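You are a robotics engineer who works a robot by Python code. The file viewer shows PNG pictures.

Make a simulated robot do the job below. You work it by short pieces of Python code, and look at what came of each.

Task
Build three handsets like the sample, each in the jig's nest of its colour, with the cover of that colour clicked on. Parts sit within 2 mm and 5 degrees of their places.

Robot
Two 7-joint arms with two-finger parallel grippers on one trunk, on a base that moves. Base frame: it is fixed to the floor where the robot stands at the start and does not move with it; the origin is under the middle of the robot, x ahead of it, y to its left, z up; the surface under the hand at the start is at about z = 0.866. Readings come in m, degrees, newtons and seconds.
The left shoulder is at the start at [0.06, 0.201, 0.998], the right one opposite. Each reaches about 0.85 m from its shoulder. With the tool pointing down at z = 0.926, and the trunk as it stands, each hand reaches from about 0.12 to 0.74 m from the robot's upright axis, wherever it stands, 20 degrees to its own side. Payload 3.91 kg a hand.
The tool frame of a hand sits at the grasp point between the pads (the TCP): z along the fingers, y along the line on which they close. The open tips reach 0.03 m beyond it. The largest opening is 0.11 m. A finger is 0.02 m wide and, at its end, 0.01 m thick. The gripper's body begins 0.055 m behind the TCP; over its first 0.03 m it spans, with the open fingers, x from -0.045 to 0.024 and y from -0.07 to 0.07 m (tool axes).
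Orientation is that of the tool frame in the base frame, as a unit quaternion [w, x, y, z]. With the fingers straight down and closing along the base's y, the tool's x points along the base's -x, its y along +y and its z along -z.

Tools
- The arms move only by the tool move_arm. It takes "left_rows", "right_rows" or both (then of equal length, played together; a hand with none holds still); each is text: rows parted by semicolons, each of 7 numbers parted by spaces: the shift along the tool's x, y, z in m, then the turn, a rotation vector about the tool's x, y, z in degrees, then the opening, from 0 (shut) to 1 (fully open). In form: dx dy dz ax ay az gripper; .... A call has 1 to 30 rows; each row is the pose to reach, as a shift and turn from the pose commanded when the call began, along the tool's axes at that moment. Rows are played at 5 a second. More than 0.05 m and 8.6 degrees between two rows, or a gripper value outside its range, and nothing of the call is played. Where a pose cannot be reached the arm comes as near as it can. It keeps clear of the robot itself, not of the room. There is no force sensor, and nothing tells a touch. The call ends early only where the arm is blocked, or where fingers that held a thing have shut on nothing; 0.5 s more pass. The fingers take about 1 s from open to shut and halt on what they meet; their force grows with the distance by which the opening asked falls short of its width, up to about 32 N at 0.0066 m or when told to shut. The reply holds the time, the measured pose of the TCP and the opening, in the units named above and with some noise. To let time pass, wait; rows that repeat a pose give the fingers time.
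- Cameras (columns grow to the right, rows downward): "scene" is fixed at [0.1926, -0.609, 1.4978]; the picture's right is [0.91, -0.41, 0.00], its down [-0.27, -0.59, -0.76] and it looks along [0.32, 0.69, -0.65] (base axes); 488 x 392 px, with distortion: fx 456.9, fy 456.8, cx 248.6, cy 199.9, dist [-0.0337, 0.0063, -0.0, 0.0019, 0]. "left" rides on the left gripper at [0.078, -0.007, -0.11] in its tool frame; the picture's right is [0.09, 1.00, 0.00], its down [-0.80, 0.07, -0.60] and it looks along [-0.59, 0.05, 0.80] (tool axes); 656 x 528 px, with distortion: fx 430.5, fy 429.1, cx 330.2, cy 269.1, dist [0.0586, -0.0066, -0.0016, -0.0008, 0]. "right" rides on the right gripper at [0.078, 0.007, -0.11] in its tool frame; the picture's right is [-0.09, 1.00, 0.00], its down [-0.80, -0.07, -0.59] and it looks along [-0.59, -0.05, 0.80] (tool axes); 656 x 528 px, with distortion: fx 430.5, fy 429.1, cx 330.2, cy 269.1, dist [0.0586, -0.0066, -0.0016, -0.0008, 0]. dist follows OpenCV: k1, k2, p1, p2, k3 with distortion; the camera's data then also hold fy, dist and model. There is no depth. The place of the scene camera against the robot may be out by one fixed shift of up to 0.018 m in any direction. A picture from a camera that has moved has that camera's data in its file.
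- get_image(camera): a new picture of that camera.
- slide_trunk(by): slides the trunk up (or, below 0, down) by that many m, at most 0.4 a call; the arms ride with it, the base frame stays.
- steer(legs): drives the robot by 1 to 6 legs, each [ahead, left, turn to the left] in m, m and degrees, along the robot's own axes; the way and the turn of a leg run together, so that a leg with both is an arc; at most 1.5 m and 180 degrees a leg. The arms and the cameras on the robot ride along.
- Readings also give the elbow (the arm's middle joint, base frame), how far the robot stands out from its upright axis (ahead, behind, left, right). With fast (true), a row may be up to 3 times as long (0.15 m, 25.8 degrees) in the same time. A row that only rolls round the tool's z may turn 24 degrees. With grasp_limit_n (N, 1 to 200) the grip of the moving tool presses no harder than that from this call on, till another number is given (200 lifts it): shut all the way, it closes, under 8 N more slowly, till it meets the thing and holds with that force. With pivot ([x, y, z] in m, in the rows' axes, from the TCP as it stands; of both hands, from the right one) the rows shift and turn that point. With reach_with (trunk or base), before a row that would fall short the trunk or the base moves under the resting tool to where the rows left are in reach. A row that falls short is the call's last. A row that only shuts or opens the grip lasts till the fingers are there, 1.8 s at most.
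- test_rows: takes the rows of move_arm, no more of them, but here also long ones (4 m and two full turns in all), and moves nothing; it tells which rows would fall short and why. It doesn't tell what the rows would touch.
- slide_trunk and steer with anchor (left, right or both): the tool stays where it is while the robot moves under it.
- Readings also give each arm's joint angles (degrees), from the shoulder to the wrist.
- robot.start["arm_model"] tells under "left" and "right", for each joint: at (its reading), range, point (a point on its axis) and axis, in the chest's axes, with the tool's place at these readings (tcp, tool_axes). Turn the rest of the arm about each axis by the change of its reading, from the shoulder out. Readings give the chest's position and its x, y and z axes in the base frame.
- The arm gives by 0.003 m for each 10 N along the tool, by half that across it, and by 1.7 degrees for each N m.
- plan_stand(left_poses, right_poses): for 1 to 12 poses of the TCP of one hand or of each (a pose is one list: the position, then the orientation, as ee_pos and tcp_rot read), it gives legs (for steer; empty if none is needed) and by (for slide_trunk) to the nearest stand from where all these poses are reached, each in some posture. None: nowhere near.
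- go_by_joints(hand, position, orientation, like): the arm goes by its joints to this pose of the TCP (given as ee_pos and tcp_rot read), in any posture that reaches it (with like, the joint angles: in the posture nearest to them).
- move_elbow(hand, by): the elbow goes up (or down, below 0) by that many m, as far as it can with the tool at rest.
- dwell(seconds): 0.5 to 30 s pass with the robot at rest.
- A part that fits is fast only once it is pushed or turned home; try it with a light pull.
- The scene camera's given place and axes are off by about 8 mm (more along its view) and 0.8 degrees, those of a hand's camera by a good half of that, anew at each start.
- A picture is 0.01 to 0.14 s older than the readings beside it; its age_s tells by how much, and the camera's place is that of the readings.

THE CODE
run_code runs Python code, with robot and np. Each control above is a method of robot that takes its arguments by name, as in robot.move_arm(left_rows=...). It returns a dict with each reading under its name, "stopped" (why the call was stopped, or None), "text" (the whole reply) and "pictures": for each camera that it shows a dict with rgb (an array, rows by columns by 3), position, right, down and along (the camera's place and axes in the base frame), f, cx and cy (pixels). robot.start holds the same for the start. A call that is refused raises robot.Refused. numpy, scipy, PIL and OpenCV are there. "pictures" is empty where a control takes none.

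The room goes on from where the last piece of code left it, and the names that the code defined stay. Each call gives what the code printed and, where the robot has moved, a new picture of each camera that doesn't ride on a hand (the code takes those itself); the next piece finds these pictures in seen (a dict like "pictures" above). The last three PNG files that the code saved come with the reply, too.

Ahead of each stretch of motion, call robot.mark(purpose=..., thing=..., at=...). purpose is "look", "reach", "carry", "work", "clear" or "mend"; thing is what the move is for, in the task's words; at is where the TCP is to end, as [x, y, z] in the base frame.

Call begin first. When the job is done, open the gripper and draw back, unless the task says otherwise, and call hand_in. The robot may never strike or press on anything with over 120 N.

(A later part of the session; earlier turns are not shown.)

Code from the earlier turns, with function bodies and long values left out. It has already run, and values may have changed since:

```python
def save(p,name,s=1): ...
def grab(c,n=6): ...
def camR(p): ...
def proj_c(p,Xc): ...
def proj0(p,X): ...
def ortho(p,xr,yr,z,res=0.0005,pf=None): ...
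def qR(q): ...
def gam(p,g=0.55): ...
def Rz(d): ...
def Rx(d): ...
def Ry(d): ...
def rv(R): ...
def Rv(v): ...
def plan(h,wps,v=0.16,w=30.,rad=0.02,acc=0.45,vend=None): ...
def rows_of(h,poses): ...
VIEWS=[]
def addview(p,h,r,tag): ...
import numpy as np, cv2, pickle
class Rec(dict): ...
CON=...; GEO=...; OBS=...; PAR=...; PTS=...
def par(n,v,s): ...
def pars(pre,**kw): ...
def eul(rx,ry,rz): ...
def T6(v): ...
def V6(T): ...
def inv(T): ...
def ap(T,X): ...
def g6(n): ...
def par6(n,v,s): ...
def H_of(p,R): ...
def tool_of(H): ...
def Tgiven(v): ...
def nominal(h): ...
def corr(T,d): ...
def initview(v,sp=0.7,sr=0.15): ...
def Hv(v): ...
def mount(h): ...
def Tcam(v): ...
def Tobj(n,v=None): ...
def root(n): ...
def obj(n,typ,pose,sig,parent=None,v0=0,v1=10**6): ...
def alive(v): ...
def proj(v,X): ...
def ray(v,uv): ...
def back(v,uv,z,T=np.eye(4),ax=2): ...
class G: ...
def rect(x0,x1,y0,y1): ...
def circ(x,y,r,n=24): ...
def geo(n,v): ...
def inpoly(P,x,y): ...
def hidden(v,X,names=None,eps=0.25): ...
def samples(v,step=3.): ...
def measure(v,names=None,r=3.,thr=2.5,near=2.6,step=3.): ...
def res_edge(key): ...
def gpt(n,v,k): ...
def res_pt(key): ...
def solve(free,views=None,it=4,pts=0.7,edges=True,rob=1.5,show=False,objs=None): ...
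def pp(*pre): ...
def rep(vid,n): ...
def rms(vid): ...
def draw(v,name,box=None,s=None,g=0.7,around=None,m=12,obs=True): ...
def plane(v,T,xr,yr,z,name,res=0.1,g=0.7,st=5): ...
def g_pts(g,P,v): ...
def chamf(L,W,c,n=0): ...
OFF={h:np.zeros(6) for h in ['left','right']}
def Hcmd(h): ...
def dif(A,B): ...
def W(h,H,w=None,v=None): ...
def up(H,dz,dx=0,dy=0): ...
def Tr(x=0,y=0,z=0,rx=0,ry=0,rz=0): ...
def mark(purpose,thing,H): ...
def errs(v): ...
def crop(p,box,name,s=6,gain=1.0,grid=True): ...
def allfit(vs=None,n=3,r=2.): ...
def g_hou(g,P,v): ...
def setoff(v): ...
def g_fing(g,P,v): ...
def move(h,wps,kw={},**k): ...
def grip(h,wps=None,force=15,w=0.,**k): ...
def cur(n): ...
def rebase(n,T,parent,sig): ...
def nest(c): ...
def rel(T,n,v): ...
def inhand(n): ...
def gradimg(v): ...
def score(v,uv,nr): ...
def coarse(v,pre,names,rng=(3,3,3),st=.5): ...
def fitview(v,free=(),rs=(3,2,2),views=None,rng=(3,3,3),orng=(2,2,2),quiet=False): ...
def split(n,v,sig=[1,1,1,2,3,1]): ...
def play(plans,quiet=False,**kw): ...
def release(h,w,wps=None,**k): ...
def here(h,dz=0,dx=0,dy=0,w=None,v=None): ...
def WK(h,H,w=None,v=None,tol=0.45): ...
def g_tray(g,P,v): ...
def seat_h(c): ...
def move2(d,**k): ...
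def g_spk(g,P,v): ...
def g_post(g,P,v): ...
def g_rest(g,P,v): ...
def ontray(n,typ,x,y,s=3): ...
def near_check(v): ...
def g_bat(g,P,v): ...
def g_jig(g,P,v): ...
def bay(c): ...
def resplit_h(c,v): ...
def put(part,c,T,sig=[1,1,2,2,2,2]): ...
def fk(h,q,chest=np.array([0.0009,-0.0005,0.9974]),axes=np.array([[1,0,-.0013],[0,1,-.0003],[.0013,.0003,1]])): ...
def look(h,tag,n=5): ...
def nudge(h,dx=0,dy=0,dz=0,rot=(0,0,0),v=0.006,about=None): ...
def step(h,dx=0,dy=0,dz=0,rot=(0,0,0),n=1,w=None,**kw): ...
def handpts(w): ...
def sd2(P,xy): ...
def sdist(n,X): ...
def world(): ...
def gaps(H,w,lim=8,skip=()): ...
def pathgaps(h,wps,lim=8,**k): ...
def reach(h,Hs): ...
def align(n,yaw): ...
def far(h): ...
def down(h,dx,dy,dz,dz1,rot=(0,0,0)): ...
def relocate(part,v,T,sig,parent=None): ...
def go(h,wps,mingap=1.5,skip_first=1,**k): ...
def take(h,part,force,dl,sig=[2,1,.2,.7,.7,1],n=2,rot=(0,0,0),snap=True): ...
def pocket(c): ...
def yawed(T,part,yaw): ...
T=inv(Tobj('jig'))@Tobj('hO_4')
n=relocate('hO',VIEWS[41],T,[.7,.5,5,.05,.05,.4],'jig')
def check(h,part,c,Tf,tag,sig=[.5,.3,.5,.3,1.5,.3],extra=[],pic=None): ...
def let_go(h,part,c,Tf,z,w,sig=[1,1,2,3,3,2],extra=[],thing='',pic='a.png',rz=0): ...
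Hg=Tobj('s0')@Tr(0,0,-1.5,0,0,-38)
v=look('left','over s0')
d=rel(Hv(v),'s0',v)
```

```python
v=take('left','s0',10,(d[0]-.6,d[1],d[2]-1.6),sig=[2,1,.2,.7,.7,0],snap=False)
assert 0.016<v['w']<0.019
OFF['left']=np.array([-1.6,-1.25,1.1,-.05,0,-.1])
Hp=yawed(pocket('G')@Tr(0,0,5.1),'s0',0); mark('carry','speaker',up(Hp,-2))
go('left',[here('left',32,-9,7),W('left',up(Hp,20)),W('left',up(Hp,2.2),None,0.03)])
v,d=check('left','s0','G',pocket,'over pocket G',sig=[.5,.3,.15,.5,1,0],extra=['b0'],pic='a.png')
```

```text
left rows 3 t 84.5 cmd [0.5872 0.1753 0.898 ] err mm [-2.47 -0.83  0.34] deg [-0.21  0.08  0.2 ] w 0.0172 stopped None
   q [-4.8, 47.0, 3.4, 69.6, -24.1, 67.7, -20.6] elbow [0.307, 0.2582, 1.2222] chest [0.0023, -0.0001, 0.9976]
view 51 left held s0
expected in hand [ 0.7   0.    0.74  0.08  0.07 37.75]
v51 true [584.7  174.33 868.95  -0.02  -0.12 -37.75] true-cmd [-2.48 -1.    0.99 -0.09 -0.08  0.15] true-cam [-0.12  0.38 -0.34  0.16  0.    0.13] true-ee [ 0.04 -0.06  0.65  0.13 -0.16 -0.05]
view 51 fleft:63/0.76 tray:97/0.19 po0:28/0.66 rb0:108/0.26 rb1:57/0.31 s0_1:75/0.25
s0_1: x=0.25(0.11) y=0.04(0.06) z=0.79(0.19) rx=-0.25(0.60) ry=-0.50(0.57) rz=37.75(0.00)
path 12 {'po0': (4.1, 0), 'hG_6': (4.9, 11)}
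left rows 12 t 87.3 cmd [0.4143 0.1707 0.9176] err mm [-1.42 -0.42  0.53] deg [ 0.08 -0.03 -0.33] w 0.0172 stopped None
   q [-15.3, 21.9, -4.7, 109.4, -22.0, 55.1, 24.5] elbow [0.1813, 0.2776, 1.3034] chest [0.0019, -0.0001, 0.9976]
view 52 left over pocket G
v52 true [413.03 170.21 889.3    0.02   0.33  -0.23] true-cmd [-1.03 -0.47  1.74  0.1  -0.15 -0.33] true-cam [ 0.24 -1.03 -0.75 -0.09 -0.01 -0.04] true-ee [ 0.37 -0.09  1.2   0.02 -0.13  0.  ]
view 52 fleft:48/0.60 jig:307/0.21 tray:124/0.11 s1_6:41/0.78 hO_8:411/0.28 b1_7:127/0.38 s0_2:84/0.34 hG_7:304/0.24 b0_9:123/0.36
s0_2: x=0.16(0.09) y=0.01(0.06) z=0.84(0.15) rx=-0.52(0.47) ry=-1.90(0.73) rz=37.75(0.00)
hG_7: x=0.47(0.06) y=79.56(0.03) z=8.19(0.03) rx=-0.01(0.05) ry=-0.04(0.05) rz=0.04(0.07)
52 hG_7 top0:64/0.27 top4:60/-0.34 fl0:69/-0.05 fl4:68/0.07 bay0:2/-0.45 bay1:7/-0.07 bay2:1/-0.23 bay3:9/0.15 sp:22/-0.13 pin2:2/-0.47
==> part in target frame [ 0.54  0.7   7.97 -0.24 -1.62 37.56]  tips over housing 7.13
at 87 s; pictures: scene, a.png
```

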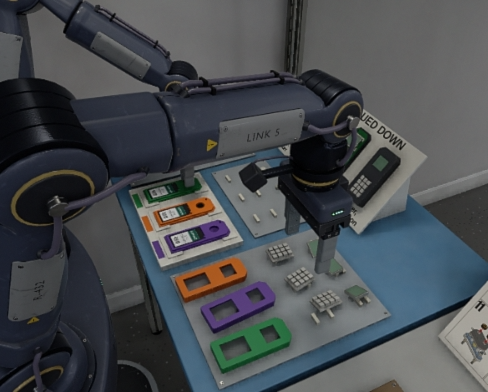

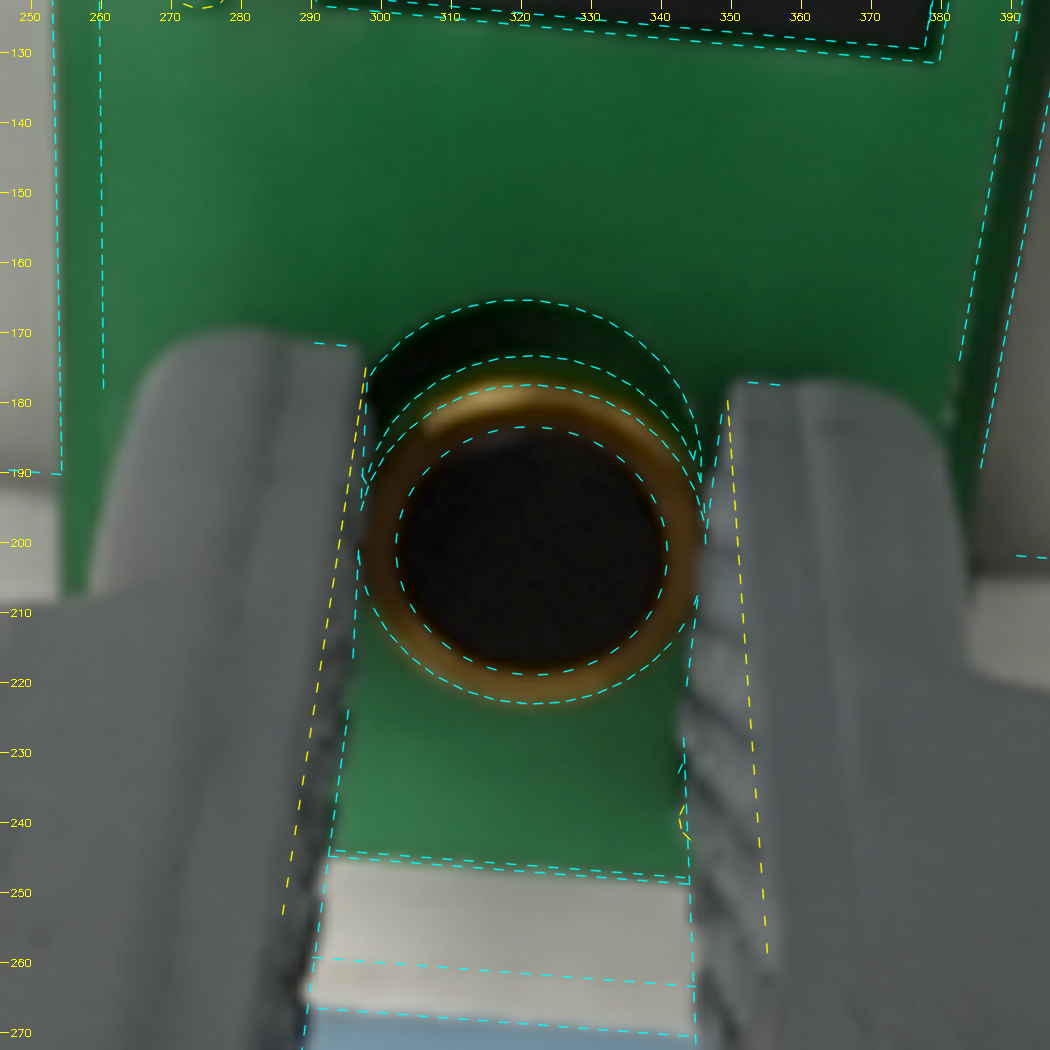

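```python
step('left',-d[0],-d[1],-(d[2]-4.7))
v,d=check('left','s0','G',pocket,'rim pocket G',sig=[.5,.3,.1,.5,1,0],extra=['b0'])
```

```text
left rows 1 t 88.0 cmd [0.4138 0.17   0.9143] err mm [-1.37  0.48  0.3 ] deg [ 0.08 -0.03  0.13] w 0.0172 stopped None
   q [-15.3, 22.3, -4.8, 109.8, -22.1, 54.3, 25.0] elbow [0.1847, 0.2766, 1.3052] chest [0.001, -0.0, 0.9982]
view 53 left rim pocket G
v53 true [412.25 170.17 885.18  -0.02   0.36   0.13] true-cmd [-1.27  0.19  0.88  0.06 -0.13  0.03] true-cam [ 0.86  0.33  0.68  0.05 -0.   -0.03] true-ee [ 0.09 -0.33  0.58 -0.02 -0.1  -0.1 ]
view 53 fleft:50/0.63 jig:299/0.21 tray:52/0.43 s1_6:45/0.72 hO_8:419/0.25 b1_7:123/0.44 s0_3:69/0.30 hG_8:310/0.25 b0_10:130/0.35
s0_3: x=0.11(0.07) y=-0.01(0.06) z=0.85(0.10) rx=-0.72(0.46) ry=-2.54(0.70) rz=37.75(0.00)
hG_8: x=0.50(0.07) y=79.57(0.03) z=8.19(0.03) rx=-0.02(0.05) ry=-0.04(0.05) rz=-0.05(0.07)
53 hG_8 top0:65/0.03 top4:62/-0.30 fl0:69/-0.05 fl4:69/0.03 bay0:2/-0.63 bay1:8/-0.09 bay2:1/0.02 bay3:30/0.07 sp:1/-0.64 pin2:3/-0.54
==> part in target frame [-0.32  0.69  3.85 -0.45 -2.21 38.  ]  tips over housing 3.00
at 88 s; pictures: scene
```

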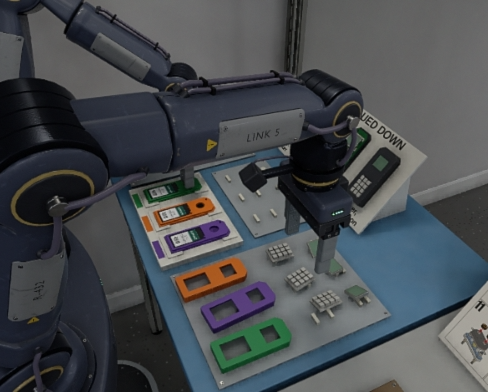

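```python
def let_go(h,part,c,Tf,z,w,sig=[1,1,2,3,3,2],extra=[],thing='',pic='a.png',rz=0,last=None):
    mark('clear',thing,Hcmd(h))
    if last is None: release(h,w)
    else: step(h,*last,w=w)
    n=put(part,c,Tf(c)@Tr(0,0,z,0,0,rz),sig)
    v=look(h,'released '+part); hn=resplit_h(c,v); ex=[split(e,v,[.6,.6,.05,.05,.05,.6]) for e in extra]
    fitview(v,[n],orng=(1,1,0),quiet=True); fitview(v,[n,hn]+ex,rng=None,orng=None); d=rel(Tf(c),part,v); print('==> released part in target frame',np.round(d,2)); rep(v['id'],n)
    draw(v,pic,around=[n],m=25,obs=False); return v,d
v,d=let_go('left','s0','G',pocket,-.6,25,[1,1,1,3,3,0],['b0'],'speaker',last=(.25,-.55,-1.2))
allfit([VIEWS[42],VIEWS[22],VIEWS[2]],n=1)
Ts=Tobj('s2'); nn=Ts[:3,2]; az=np.degrees(np.arctan2(nn[1],nn[0])); print(V6(Ts),nn,az,np.degrees(np.arccos(nn[2])))
for yaw in(az-180,az):
    Hg=Ts.copy(); Hg[:3,:3]=align(nn,yaw); Hg=Hg@Tr(0,0,-1.2); print(yaw,gaps(Hg,26),gaps(Hg,17.5),reach('left',[up(Hcmd('left'),25),Hg@Tr(0,0,25),Hg,up(Hg,30),pocket('P')@Tr(0,0,20),pocket('P')@Tr(0,0,1)]), ap(Hg,handpts(26))[-4:])
```

```text
left rows 2 t 88.6 cmd [0.414  0.1695 0.9131] err mm [-0.22 -1.27  1.2 ] deg [0.08 0.09 0.13] w 0.0253 stopped None
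   q [-15.5, 22.5, -4.8, 109.8, -22.1, 54.3, 25.4] elbow [0.1822, 0.2779, 1.3046] chest [0.0011, -0.0, 0.9982]
view 54 left released s0
v54 true [412.59 168.15 884.5    0.01   0.41   0.27] true-cmd [-1.17 -1.28  1.4   0.09 -0.07  0.17] true-cam [ 1.6   0.42  0.   -0.   -0.11  0.05] true-ee [-0.91 -0.05  0.2   0.01 -0.16  0.04]
view 54 fleft:66/0.57 jig:298/0.28 tray:68/0.49 s1_6:45/0.79 hO_8:423/0.24 b1_7:132/0.42 s0_4:32/0.13 hG_9:298/0.24 b0_11:166/0.48
==> released part in target frame [ 0.03 -0.03 -0.86 -0.02  0.1  -0.02]
54 s0_4 mem:32/0.02
[594.2434  24.8845 873.6381 -40.9389 -13.7348   0.    ] [-0.1794  0.6553  0.7338] 105.30803847567823 42.79342779439255
-74.69196152432177 {'tray': 0.3, 'po2': 7.9, 's2': 4.0} {'tray': 0.3, 'po2': 4.5, 's2': -0.2} every row is in reach [[529.4497 166.9057 892.8787]
 [577.6757 180.1061 892.8787]
 [538.1676 135.0559 923.4498]
 [586.3937 148.2563 923.4498]]
105.30803847567823 {'tray': 0.3, 'po2': 7.9, 's2': 4.0} {'tray': 0.3, 'po2': 4.5, 's2': -0.2} every row is in reach [[ 616.422    38.5516 1028.7502]
 [ 568.196    25.3512 1028.7502]
 [ 607.7041   70.4014  998.1791]
 [ 559.4781   57.2009  998.1791]]
at 89 s; pictures: scene, a.png
```

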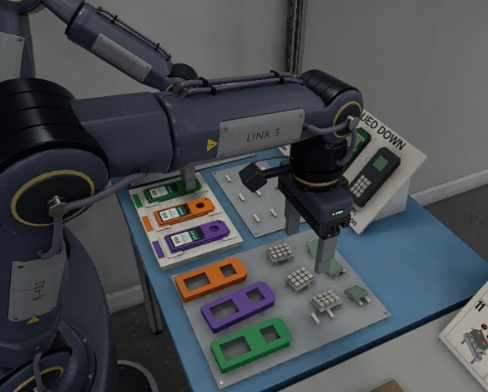

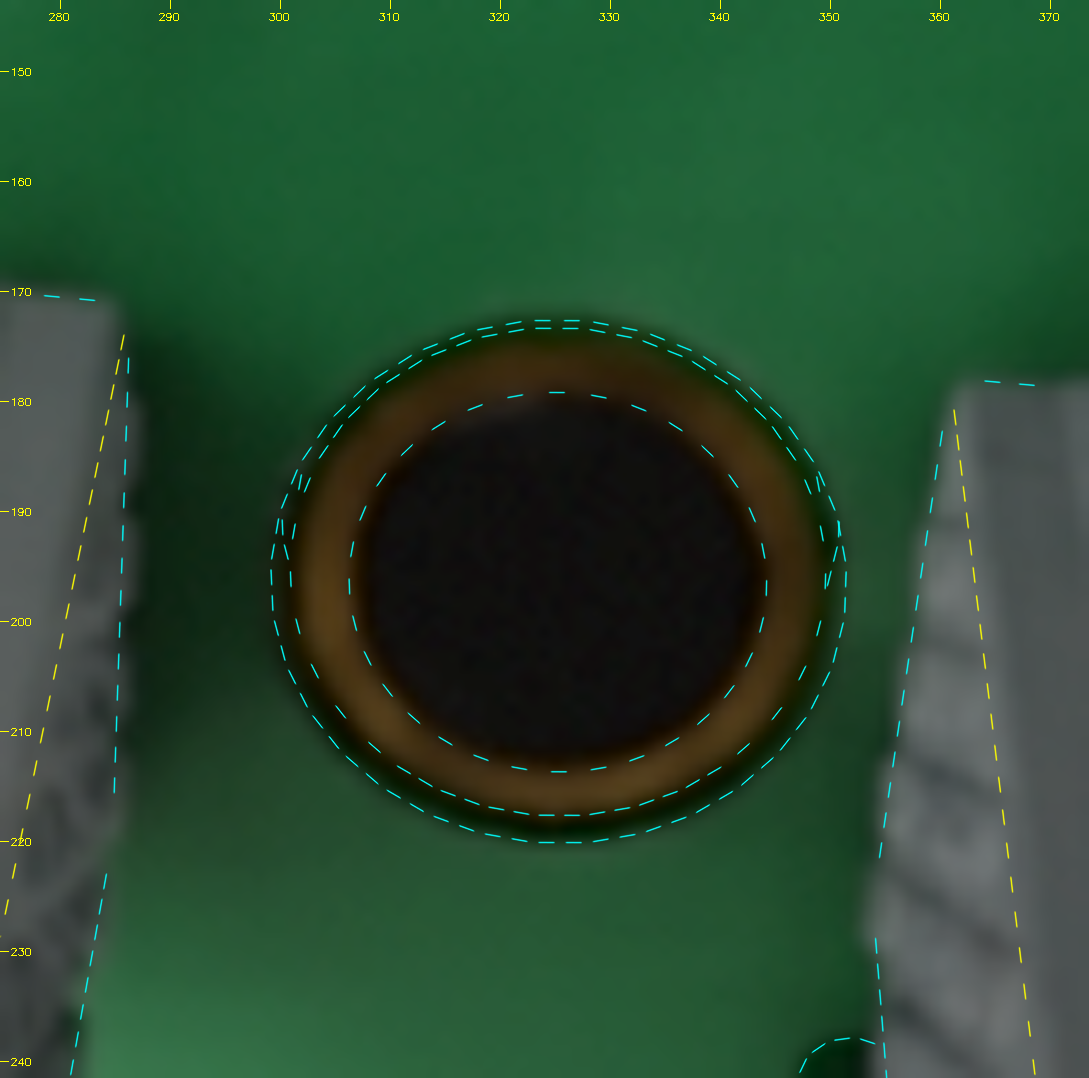

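```python
Hg=Ts.copy(); Hg[:3,:3]=align(nn,az-180); Hg=Hg@Tr(3,0,-1.3); print(gaps(Hg,26),gaps(Hg,17.5))
OFF['left']=np.array([-1.0,-0.3,1.3,0,0.0,-.05])
mark('reach','speaker',Hg)
go('left',[here('left',18),W('left',Hg@Tr(4,0,36),27),W('left',Hg@Tr(0,0,7),None,0.04)],w=35)
v=look('left','over s2'); fitview(v,[],rng=(4,4,4)); save(v,'a.png',2); fitview(v,['s2'],rng=None,orng=None); pp('s2'); d=rel(Hv(v),'s2',v); print('part in hand frame',d,(inv(Hv(v))@Tobj('s2'))[:3,2]); draw(v,'b.png',around=['s2'],m=40)
```

```text
{'tray': 2.3, 'po2': 7.8, 's2': 4.0} {'tray': 2.3, 'po2': 4.4, 's2': -0.2}
path 18 {'tray': (7.4, 17), 's2': (6.2, 17)}
left rows 18 t 92.7 cmd [0.5894 0.0464 0.9006] err mm [-1.7  -0.85 -1.47] deg [ 0.2  0.3 -0.2] w 0.0253 stopped None
   q [15.4, 50.7, 33.0, 81.4, -7.1, 40.4, -67.6] elbow [0.3122, 0.3415, 1.1754] chest [0.0021, -0.0004, 0.9965]
view 55 left over s2
v55 true [592.53  26.96 877.35  -0.19 -42.63 -74.75] true-cmd [-2.27  0.16 -1.21  0.12  0.18 -0.23] true-cam [-0.53  1.64 -0.9   0.02 -0.02 -0.  ] true-ee [-0.38  0.95  0.36 -0.07 -0.12 -0.04]
view 55 fleft:74/0.64 tray:474/0.76 po1:64/0.58 rb1:38/0.32 rb2:76/0.74 s2:77/0.50
v55 true [592.53  26.94 877.36  -0.18 -42.64 -74.75] true-cmd [-2.27  0.15 -1.2   0.11  0.17 -0.24] true-cam [-0.53  1.62 -0.89  0.01 -0.03 -0.  ] true-ee [-0.38  0.94  0.37 -0.09 -0.13 -0.04]
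view 55 fleft:74/0.64 tray:477/0.77 po1:64/0.56 rb1:38/0.31 rb2:76/0.76 s2:78/0.41
s2: x=594.24(0.05) y=24.94(0.07) z=873.72(0.06) rx=-39.82(0.64) ry=-14.70(0.99) rz=0.00(0.00)
part in hand frame [-0.7157  1.1328 -4.286   1.0648 -0.9959 68.9554] [ 0.0111 -0.0229  0.9997]
at 93 s; pictures: scene, a.png, b.png
```

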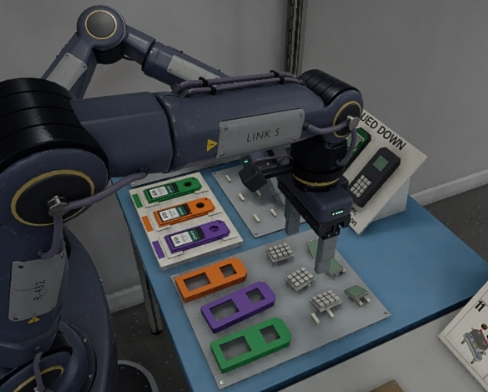

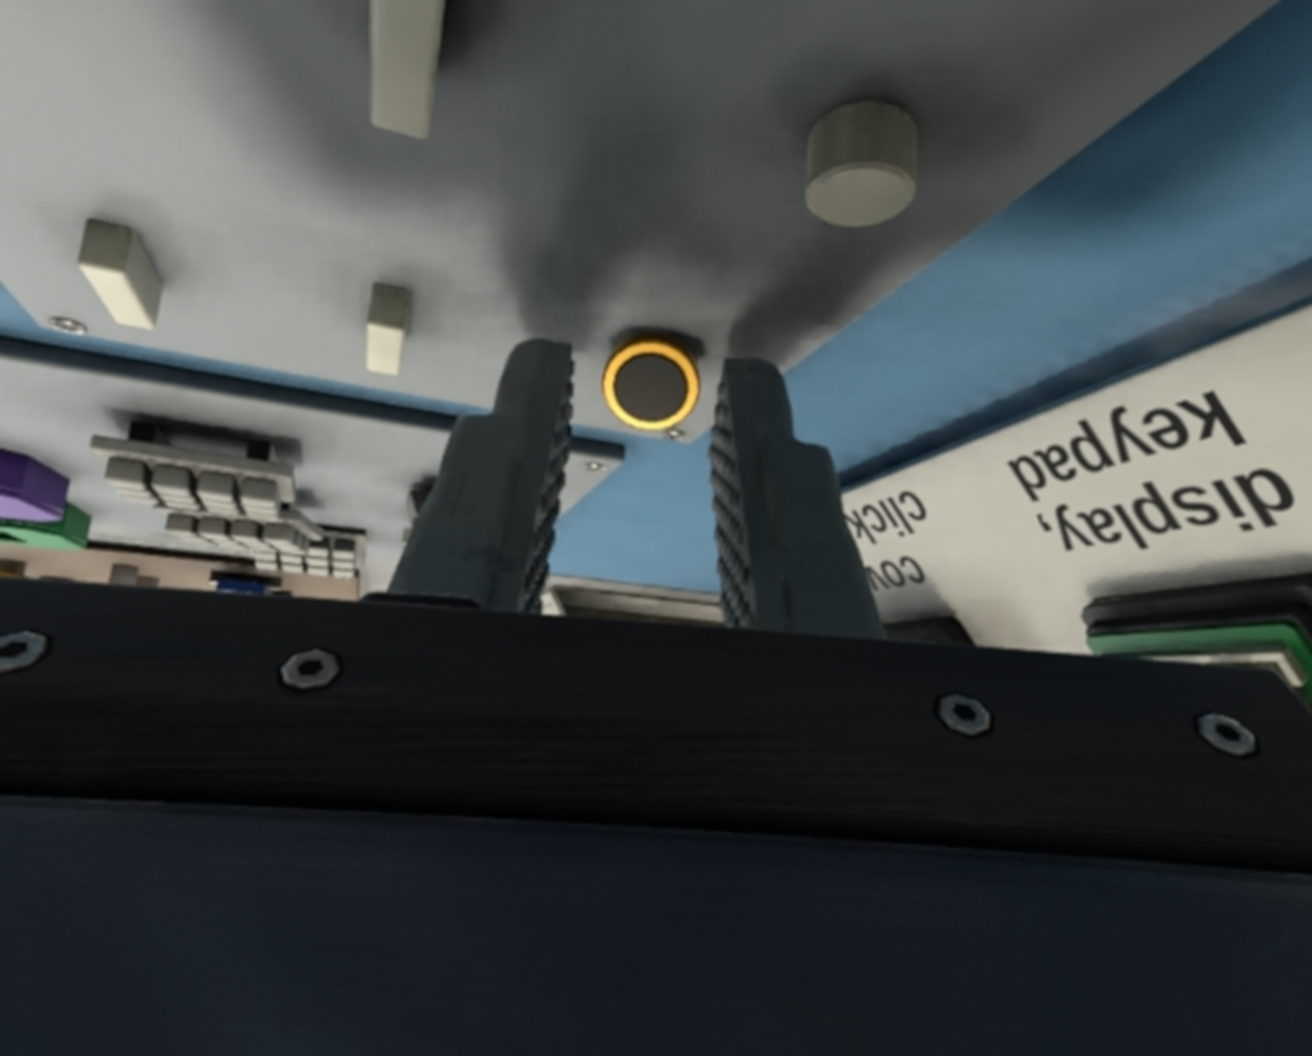

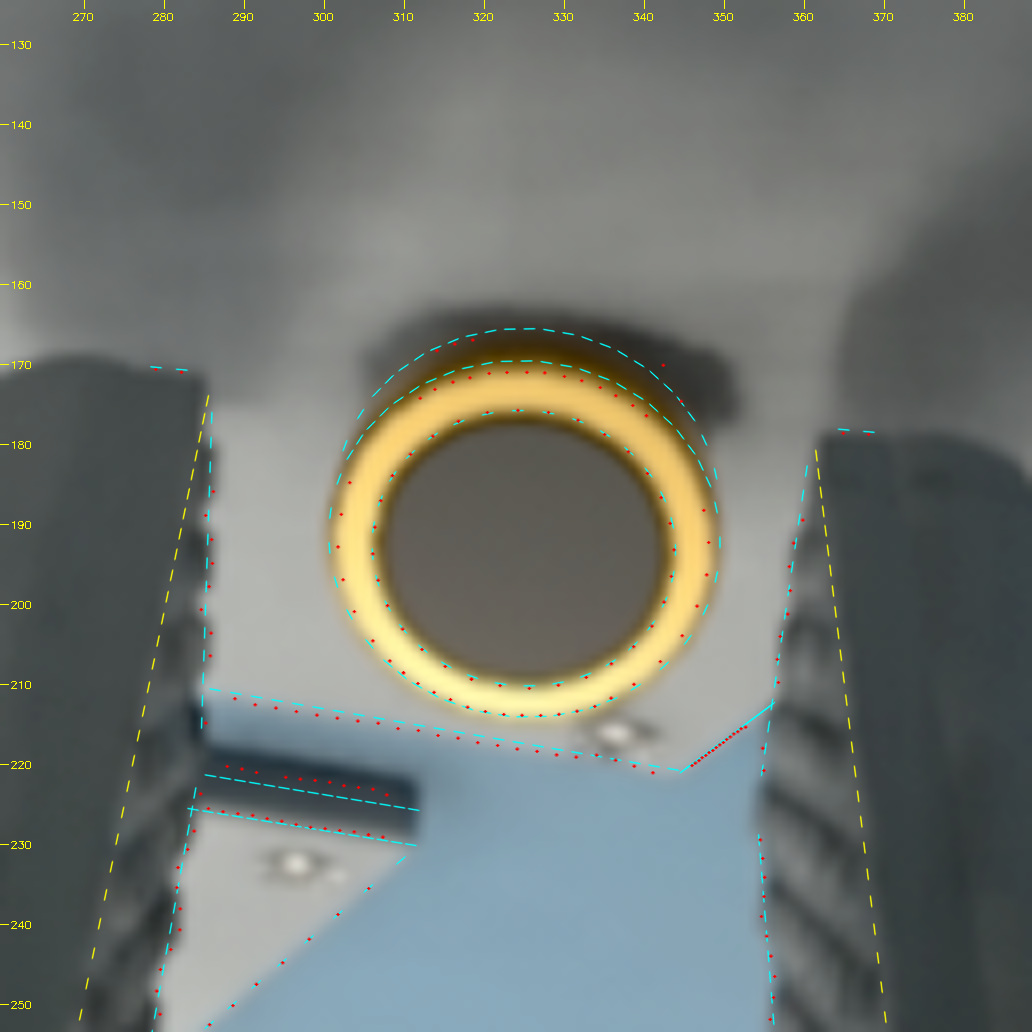

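```python
v=take('left','s2',10,(d[0]+2.8,d[1],d[2]-1.5),sig=[2,1,.25,1.5,1.5,0],snap=False)
assert 0.016<v['w']<0.019
print(inhand('s2')[:3,2]); draw(v,'b.png',around=[cur('s2')],m=30)
```

```text
left rows 3 t 94.4 cmd [0.5919 0.0415 0.8977] err mm [-1.51 -0.28  0.57] deg [-0.06  0.04 -0.1 ] w 0.0172 stopped None
   q [15.0, 51.3, 32.9, 81.1, -7.2, 39.7, -67.5] elbow [0.3129, 0.3365, 1.1712] chest [0.0021, -0.0004, 0.9965]
view 56 left held s2
expected in hand [-3.33  0.    0.86  1.25 -0.7  69.07]
v56 true [594.95  22.   875.35   0.14 -42.92 -74.91] true-cmd [-2.36  0.17 -0.36 -0.1  -0.13 -0.18] true-cam [-0.46  0.1  -1.06 -0.13 -0.11 -0.25] true-ee [-0.8   0.48 -0.95 -0.04 -0.17 -0.08]
view 56 fleft:61/0.53 tray:437/0.72 po1:75/0.58 rb1:37/0.45 rb2:86/0.86 s2_1:80/0.43
s2_1: x=-2.66(0.13) y=-0.06(0.05) z=0.82(0.24) rx=2.69(0.85) ry=-0.74(0.98) rz=69.07(0.00)
[ 0.0392 -0.0288  0.9988]
at 94 s; pictures: scene, b.png
```

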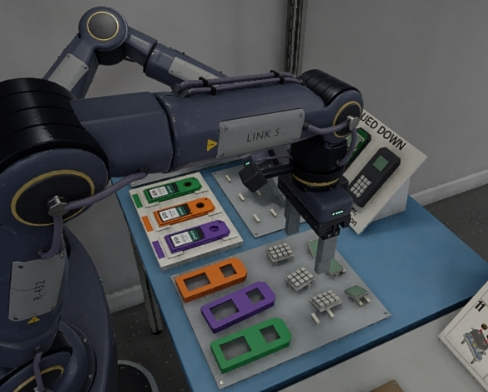

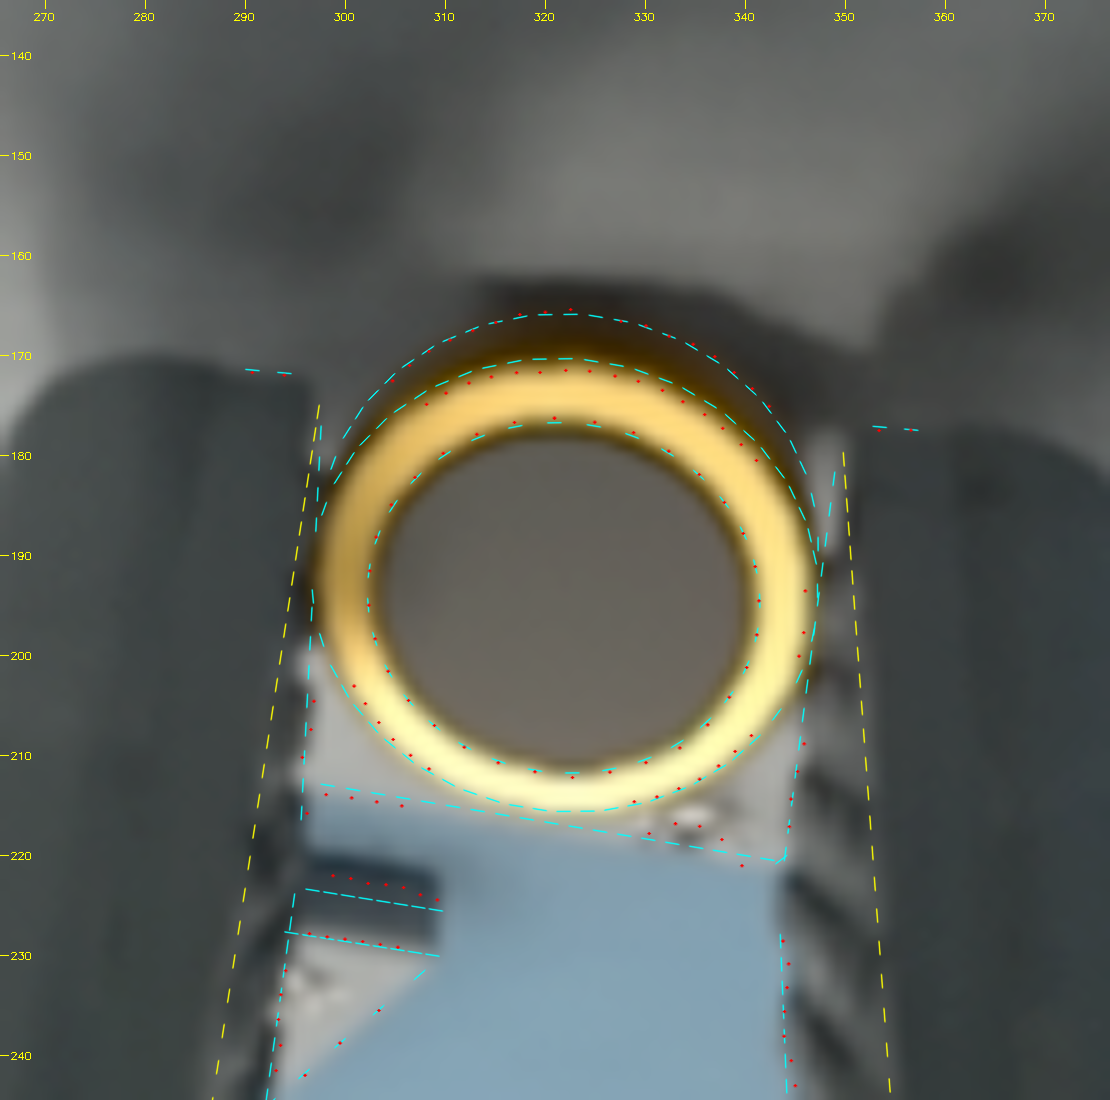

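```python
OFF['left']=np.array([-1.8,-1.25,1.0,-.05,0,-.05])
Hp=pocket('P')@Tr(0,0,5.1,0,0,6)@Tr(rx=-.6,ry=-.8)@Tr(*(-inhand('s2')[:3,3])); mark('carry','speaker',up(Hp,-2))
go('left',[here('left',28,-6,12),W('left',up(Hp,22)),W('left',up(Hp,2.2),None,0.03)],w=35)
v,d=check('left','s2','P',pocket,'over pocket P',sig=[.5,.3,.15,1,1,0],extra=['b2'],pic='a.png')
```

```text
path 19 {'hP_6': (4.8, 18)}
left rows 19 t 98.5 cmd [0.4165 0.0122 0.9174] err mm [-0.58 -1.14 -1.63] deg [ 0.12  0.19 -0.3 ] w 0.0172 stopped None
   q [-40.6, 35.9, -11.6, 100.2, -12.9, 54.7, 44.5] elbow [0.2129, 0.1719, 1.2999] chest [0.002, 0.0005, 0.9984]
view 57 left over pocket P
v57 true [415.36  10.99 887.48  -0.34  -0.63   5.61] true-cmd [-1.58 -1.03  0.05  0.15  0.23 -0.31] true-cam [ 0.82 -0.54  0.85  0.01 -0.   -0.04] true-ee [-0.9   0.05  1.68  0.03  0.04 -0.01]
view 57 fleft:55/0.59 jig:413/0.16 tray:43/0.64 s1_6:51/0.41 hO_8:545/0.27 b1_7:156/0.19 hG_9:64/0.33 s2_2:83/0.54 hP_7:382/0.22 b2_5:139/0.14
s2_2: x=-2.72(0.10) y=0.01(0.07) z=0.82(0.15) rx=2.35(0.73) ry=-0.70(0.87) rz=69.07(0.00)
hP_7: x=0.57(0.05) y=-79.42(0.03) z=8.18(0.03) rx=0.07(0.05) ry=-0.01(0.05) rz=0.03(0.06)
57 hP_7 top0:65/-0.49 top4:66/-0.24 fl0:67/0.14 fl4:71/-0.01 bay0:1/-0.28 bay1:8/-0.17 bay2:29/0.01 bay3:49/0.09 sp:23/0.01 pin1:1/0.02 pin2:2/0.20
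==> part in target frame [ 0.09  0.21  6.39  1.66 -0.55 74.74]  tips over housing 5.59
at 99 s; pictures: scene, a.png
```

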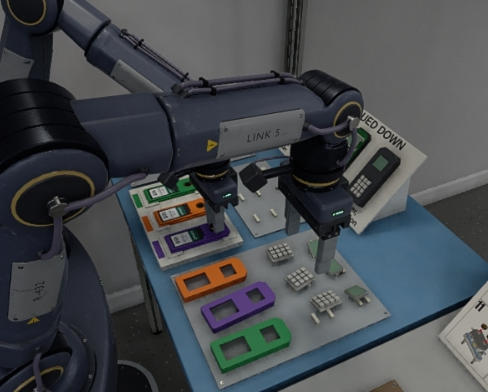

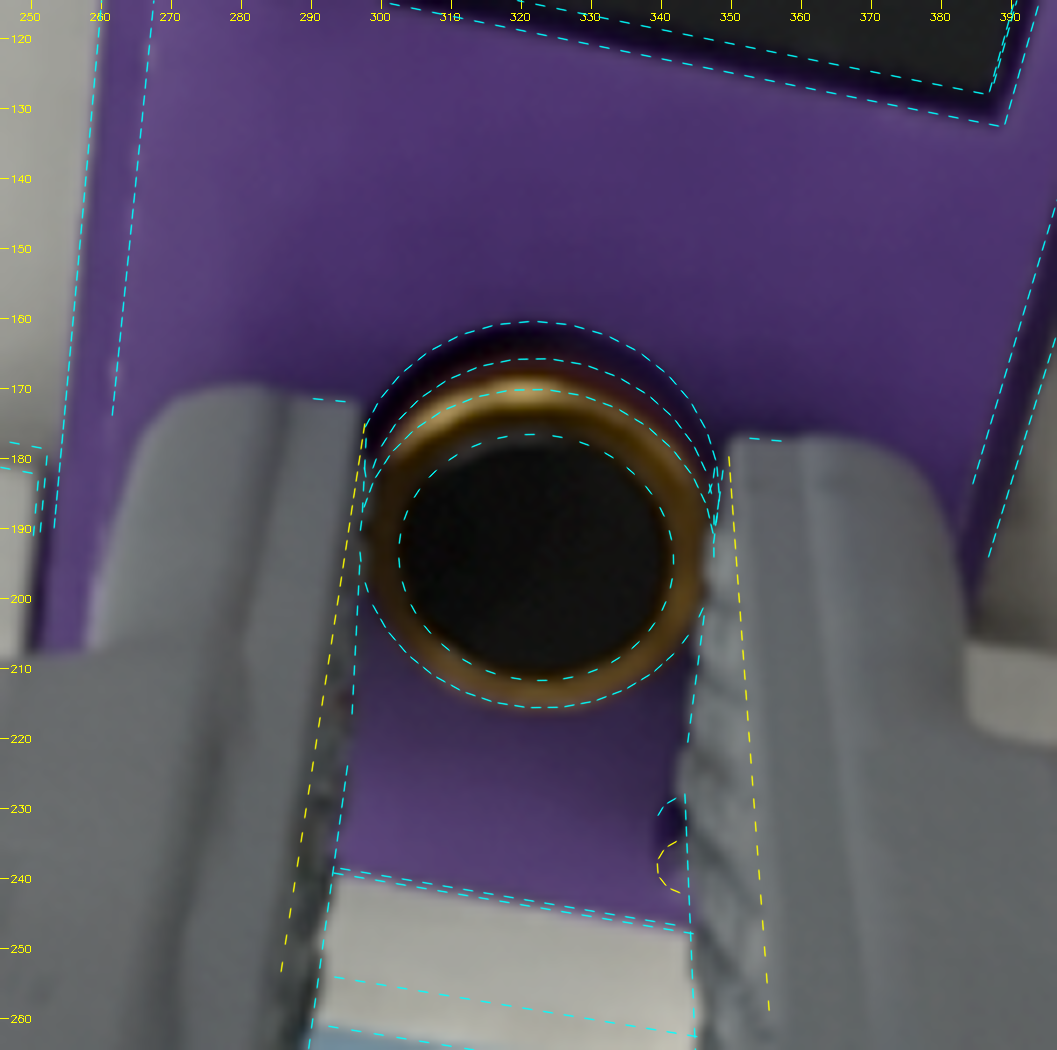

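```python
step('left',-d[0],-d[1],-3.7)
v,d=check('left','s2','P',pocket,'in pocket P',sig=[.5,.3,.1,1,1,0],extra=['b2'])
assert np.hypot(d[0],d[1])<.85 and d[2]<4.0 and max(abs(d[3]),abs(d[4]))<4
v,d=let_go('left','s2','P',pocket,-.6,25,[1,1,1,3,3,0],['b2'],'speaker')
plane(VIEWS[27],np.eye(4),(460,590),(250,310),875.5,'b.png',0.11)
plane(VIEWS[1],np.eye(4),(440,595),(245,455),875.5,'c.png',0.15)
```

```text
left rows 1 t 99.1 cmd [0.4164 0.012  0.9137] err mm [-0.49 -0.83 -0.13] deg [ 0.12  0.19 -0.19] w 0.0172 stopped None
   q [-40.5, 36.2, -11.6, 100.4, -13.0, 54.2, 44.6] elbow [0.2099, 0.1697, 1.2985] chest [0.002, 0.0005, 0.9984]
view 58 left in pocket P
v58 true [415.51  10.82 884.82  -0.39  -0.68   5.59] true-cmd [-1.35 -0.98  1.09  0.11  0.17 -0.33] true-cam [ 1.37  0.29 -1.25  0.02 -0.02 -0.08] true-ee [-0.76 -0.21  1.22 -0.01 -0.02 -0.14]
view 58 fleft:52/0.65 jig:416/0.21 tray:47/0.53 s1_6:52/0.41 hO_8:556/0.27 b1_7:156/0.17 hG_9:53/0.42 s2_3:71/0.30 hP_8:367/0.24 b2_6:142/0.13
s2_3: x=-2.91(0.07) y=-0.07(0.06) z=0.83(0.10) rx=1.22(0.64) ry=-1.56(0.81) rz=69.07(0.00)
hP_8: x=0.58(0.05) y=-79.43(0.03) z=8.18(0.03) rx=0.07(0.05) ry=-0.01(0.05) rz=0.04(0.06)
58 hP_8 top0:65/-0.54 top4:68/-0.28 fl0:69/0.14 fl4:74/-0.01 bay0:1/-0.39 bay1:8/-0.15 bay2:29/0.05 bay3:50/0.11 pin1:1/-0.19 pin2:2/0.15
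==> part in target frame [ 0.04 -0.05  3.73  0.47 -1.38 74.73]  tips over housing 2.93
left rows 1 t 99.6 cmd [0.4164 0.012  0.9137] err mm [-0.49 -0.83  0.27] deg [0.23 0.2  0.27] w 0.0252 stopped None
   q [-40.6, 36.2, -11.7, 100.3, -12.9, 54.3, 45.0] elbow [0.2099, 0.1697, 1.2985] chest [0.002, 0.0006, 0.9984]
view 59 left released s2
v59 true [415.54  10.85 885.19  -0.35  -0.64   6.13] true-cmd [-1.32 -0.95  1.46  0.14  0.22  0.21] true-cam [ 0.02  0.51  0.57 -0.02 -0.02  0.05] true-ee [-0.72 -0.25  1.19 -0.09  0.02 -0.06]
view 59 fleft:67/0.60 jig:391/0.20 tray:47/0.57 s1_6:52/0.44 hO_8:558/0.29 b1_7:161/0.19 hG_9:60/0.20 s2_4:51/0.27 hP_9:367/0.24 b2_7:141/0.16
==> released part in target frame [-0.18  0.09 -1.1   0.32  1.97  0.01]
59 s2_4 top:19/0.14 mem:32/-0.03
at 100 s; pictures: scene, a.png, b.png, c.png
```

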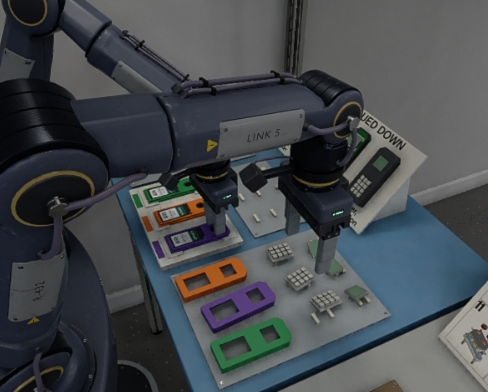

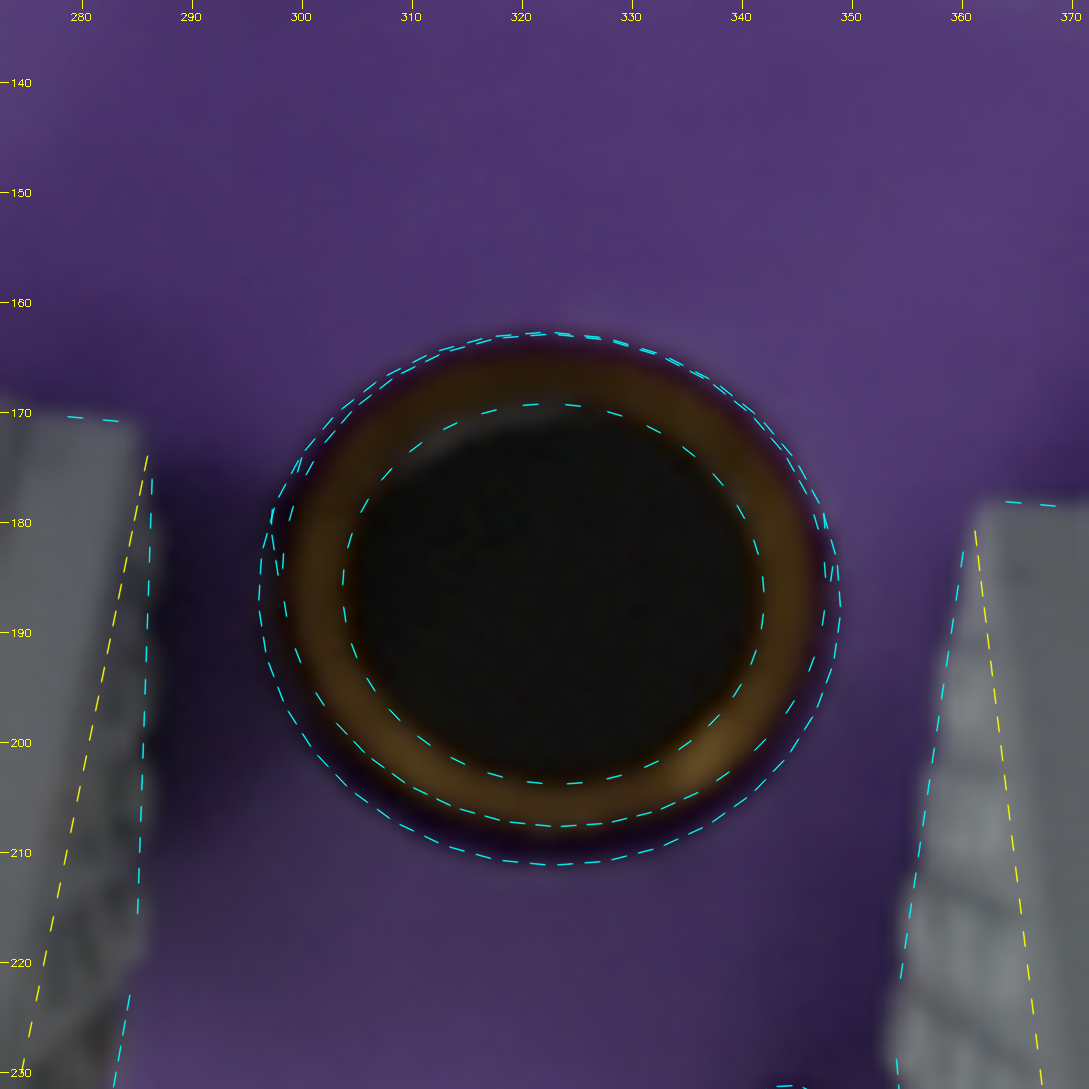

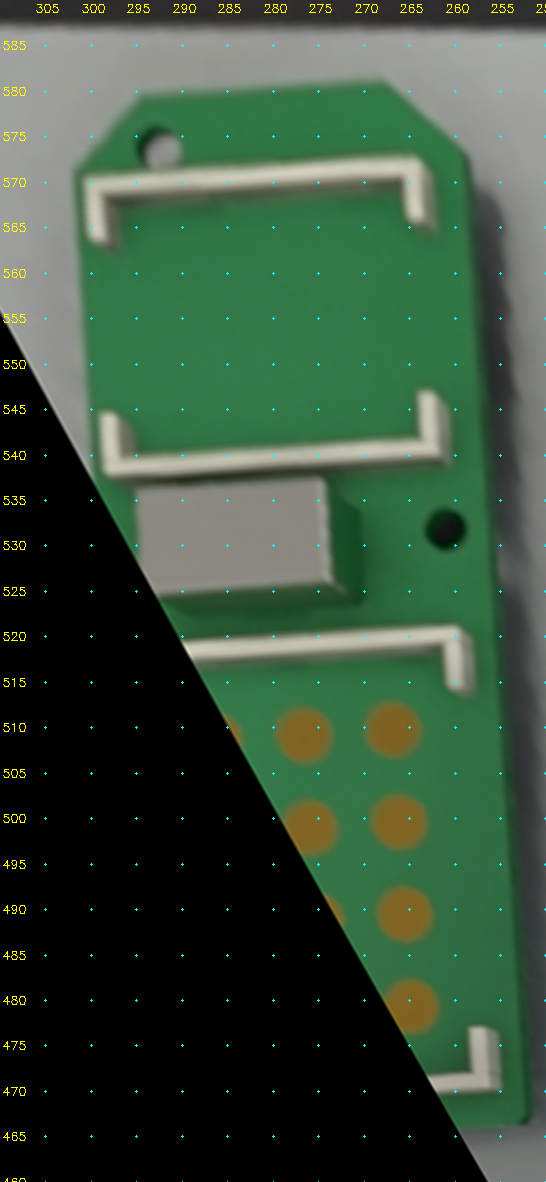

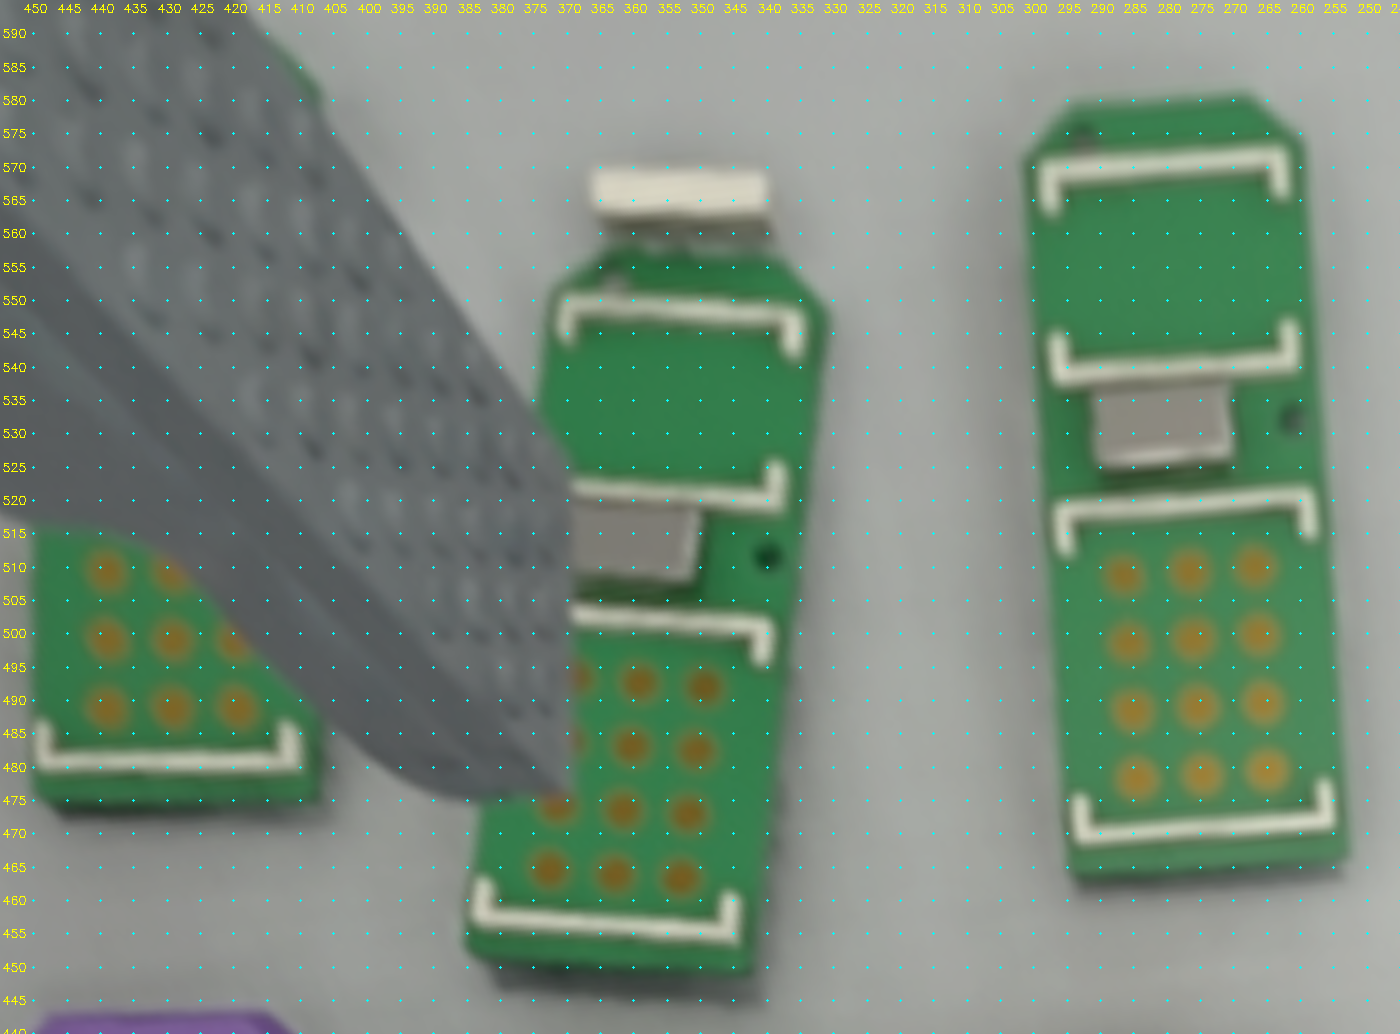

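```python
def U(x,s,b,t,a):
    # bracket whose inner face is at x, opening towards s
    return [(x-s*t,-b-t),(x+s*a,-b-t),(x+s*a,-b),(x,-b),(x,b),(x+s*a,b),(x+s*a,b+t),(x-s*t,b+t)]
def g_pcb(g,P,v):
    B=chamf(P('L'),P('W'),P('c')); Hs=[circ(P('hx'+k),P('hy'+k),P('hr'),16) for k in'12']
    g.poly('top',B,0); g.poly('bot',B,-P('H'),.7); g.prism(B,-P('H'),0,Hs)
    for k,Hh in zip('12',Hs): g.poly('hole'+k,Hh,0,one=True); g.poly('holeb'+k,Hh,-P('H'),0,one=True)
    for i in range(4):
        for j in range(3): x,y=P('px')+(i-1.5)*P('pdx'),(j-1)*P('pdy'); g.poly('pad%d%d'%(i,j),circ(x,y,P('pr'),12),P('pz'),.8,one=True); g.pt['p%d%d'%(i,j)]=(x,y,0)
    for k in'kd':
        for s,n in((1,'n'),(-1,'f')):
            Q=U(P(k+'x')-s*P(k+'a'),s,P(k+'b'),P('t'),P('arm')); g.poly(k+n,Q,P('h'),.8); g.poly(k+n+'b',Q,0,.5); g.prism(Q,0,P('h'))
    Q=rect(P('c0'),P('c1'),-P('cb'),P('cb')); g.poly('can',Q,P('ch'),.7); g.poly('canb',Q,0,.3); g.prism(Q,0,P('ch'))
GEO['pcb']=g_pcb
pars('pcb',L=(57.6,1),W=(21.4,.5),c=(7.8,1),H=(2,.7),hx1=(52.2,1),hy1=(12.2,.5),hx2=(8.1,1),hy2=(-17,.5),hr=(2.4,.3),px=(-28.3,1),pdx=(10,.3),pdy=(9.8,.3),pr=(3.1,.3),pz=(0.1,.1),kx=(-28.3,1),ka=(22.5,1),kb=(17.7,1),dx=(31.5,1),da=(14.5,1),db=(16.7,1),t=(2,.4),arm=(5,1),h=(2,.7),c0=(0,1.5),c1=(13,1.5),cb=(10,1),ch=(3.5,1))
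SG=[30,30,10,10,10,10]
obj('c0','pcb',[522.5,277.5,875.5,0,0,3.3],[30,30,10,.1,.1,10]); obj('c1','pcb',[507,358,872,0,6,-5],SG); obj('c2','pcb',[532,429,875.5,0,0,0],[30,30,10,.1,.1,10])
def pl2px(v,pts,z): return {k:tuple(proj(v,np.array([[x,y,z]]))[0]) for k,(x,y) in pts.items()}
PTS[(1,'c1')]=pl2px(VIEWS[1],dict(p00=(463.3,353),p02=(464.5,372.5),p30=(492,349.5),p31=(492.7,359),top0=(448.7,342),top5=(451.5,385.8),top1=(549,330),top4=(551.5,372.5)),875.5)
PTS[(1,'c2')]=pl2px(VIEWS[1],dict(p00=(488.7,419.3),p02=(488.7,438.7),p12=(499,438.7),p22=(509,439)),875.5)
PTS[(0,'c1')]=dict(top5=(174,134),top0=(179,142.3))
solve(['c1','c2'],edges=False,it=8); pp('c1','c2')
for k in list(PTS):
    if k[1][0]=='c': del PTS[k]
vs=[VIEWS[i] for i in(1,3,27,28)]
for r in(2.5,2,2):
    for v in vs: measure(v,['c0','c1','c2'],r=r)
    solve(['c0','c1','c2','pcb'])
pp('pcb','c0','c1','c2'); draw(VIEWS[27],'a.png',around=['c0']); draw(VIEWS[1],'b.png',around=['c0','c2'])
```

```text
c1: x=505.50(0.74) y=357.83(0.63) z=874.17(1.47) rx=-0.64(1.31) ry=6.48(0.61) rz=-4.28(0.38)
c2: x=531.95(3.68) y=428.67(4.47) z=875.85(7.33) rx=-0.00(0.10) ry=-0.00(0.10) rz=-0.22(1.48)
pcb: L=57.60(0.08) W=21.43(0.03) c=7.97(0.10) H=1.51(0.12) hx1=51.78(0.18) hy1=11.98(0.13) hx2=7.90(0.12) hy2=-16.95(0.09) hr=2.32(0.05) px=-28.99(0.08) pdx=10.17(0.03) pdy=9.81(0.04) pr=2.98(0.02) pz=0.10(0.06) kx=-29.03(0.08) ka=23.39(0.03) kb=17.34(0.05) dx=30.88(0.07) da=14.41(0.04) db=16.40(0.03) t=1.75(0.03) arm=4.92(0.07) h=2.23(0.04) c0=-0.40(0.17) c1=13.00(1.50) cb=10.09(0.10) ch=3.27(0.13)
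c0: x=522.93(0.07) y=277.48(0.05) z=875.38(0.07) rx=0.06(0.08) ry=-0.09(0.08) rz=3.71(0.06)
c1: x=505.83(0.25) y=357.94(0.17) z=874.24(0.38) rx=-1.02(0.40) ry=7.52(0.18) rz=-3.99(0.14)
c2: x=533.41(1.59) y=429.33(2.07) z=874.63(3.21) rx=-0.00(0.10) ry=0.00(0.10) rz=-0.20(0.80)
at 100 s; pictures: a.png, b.png
```

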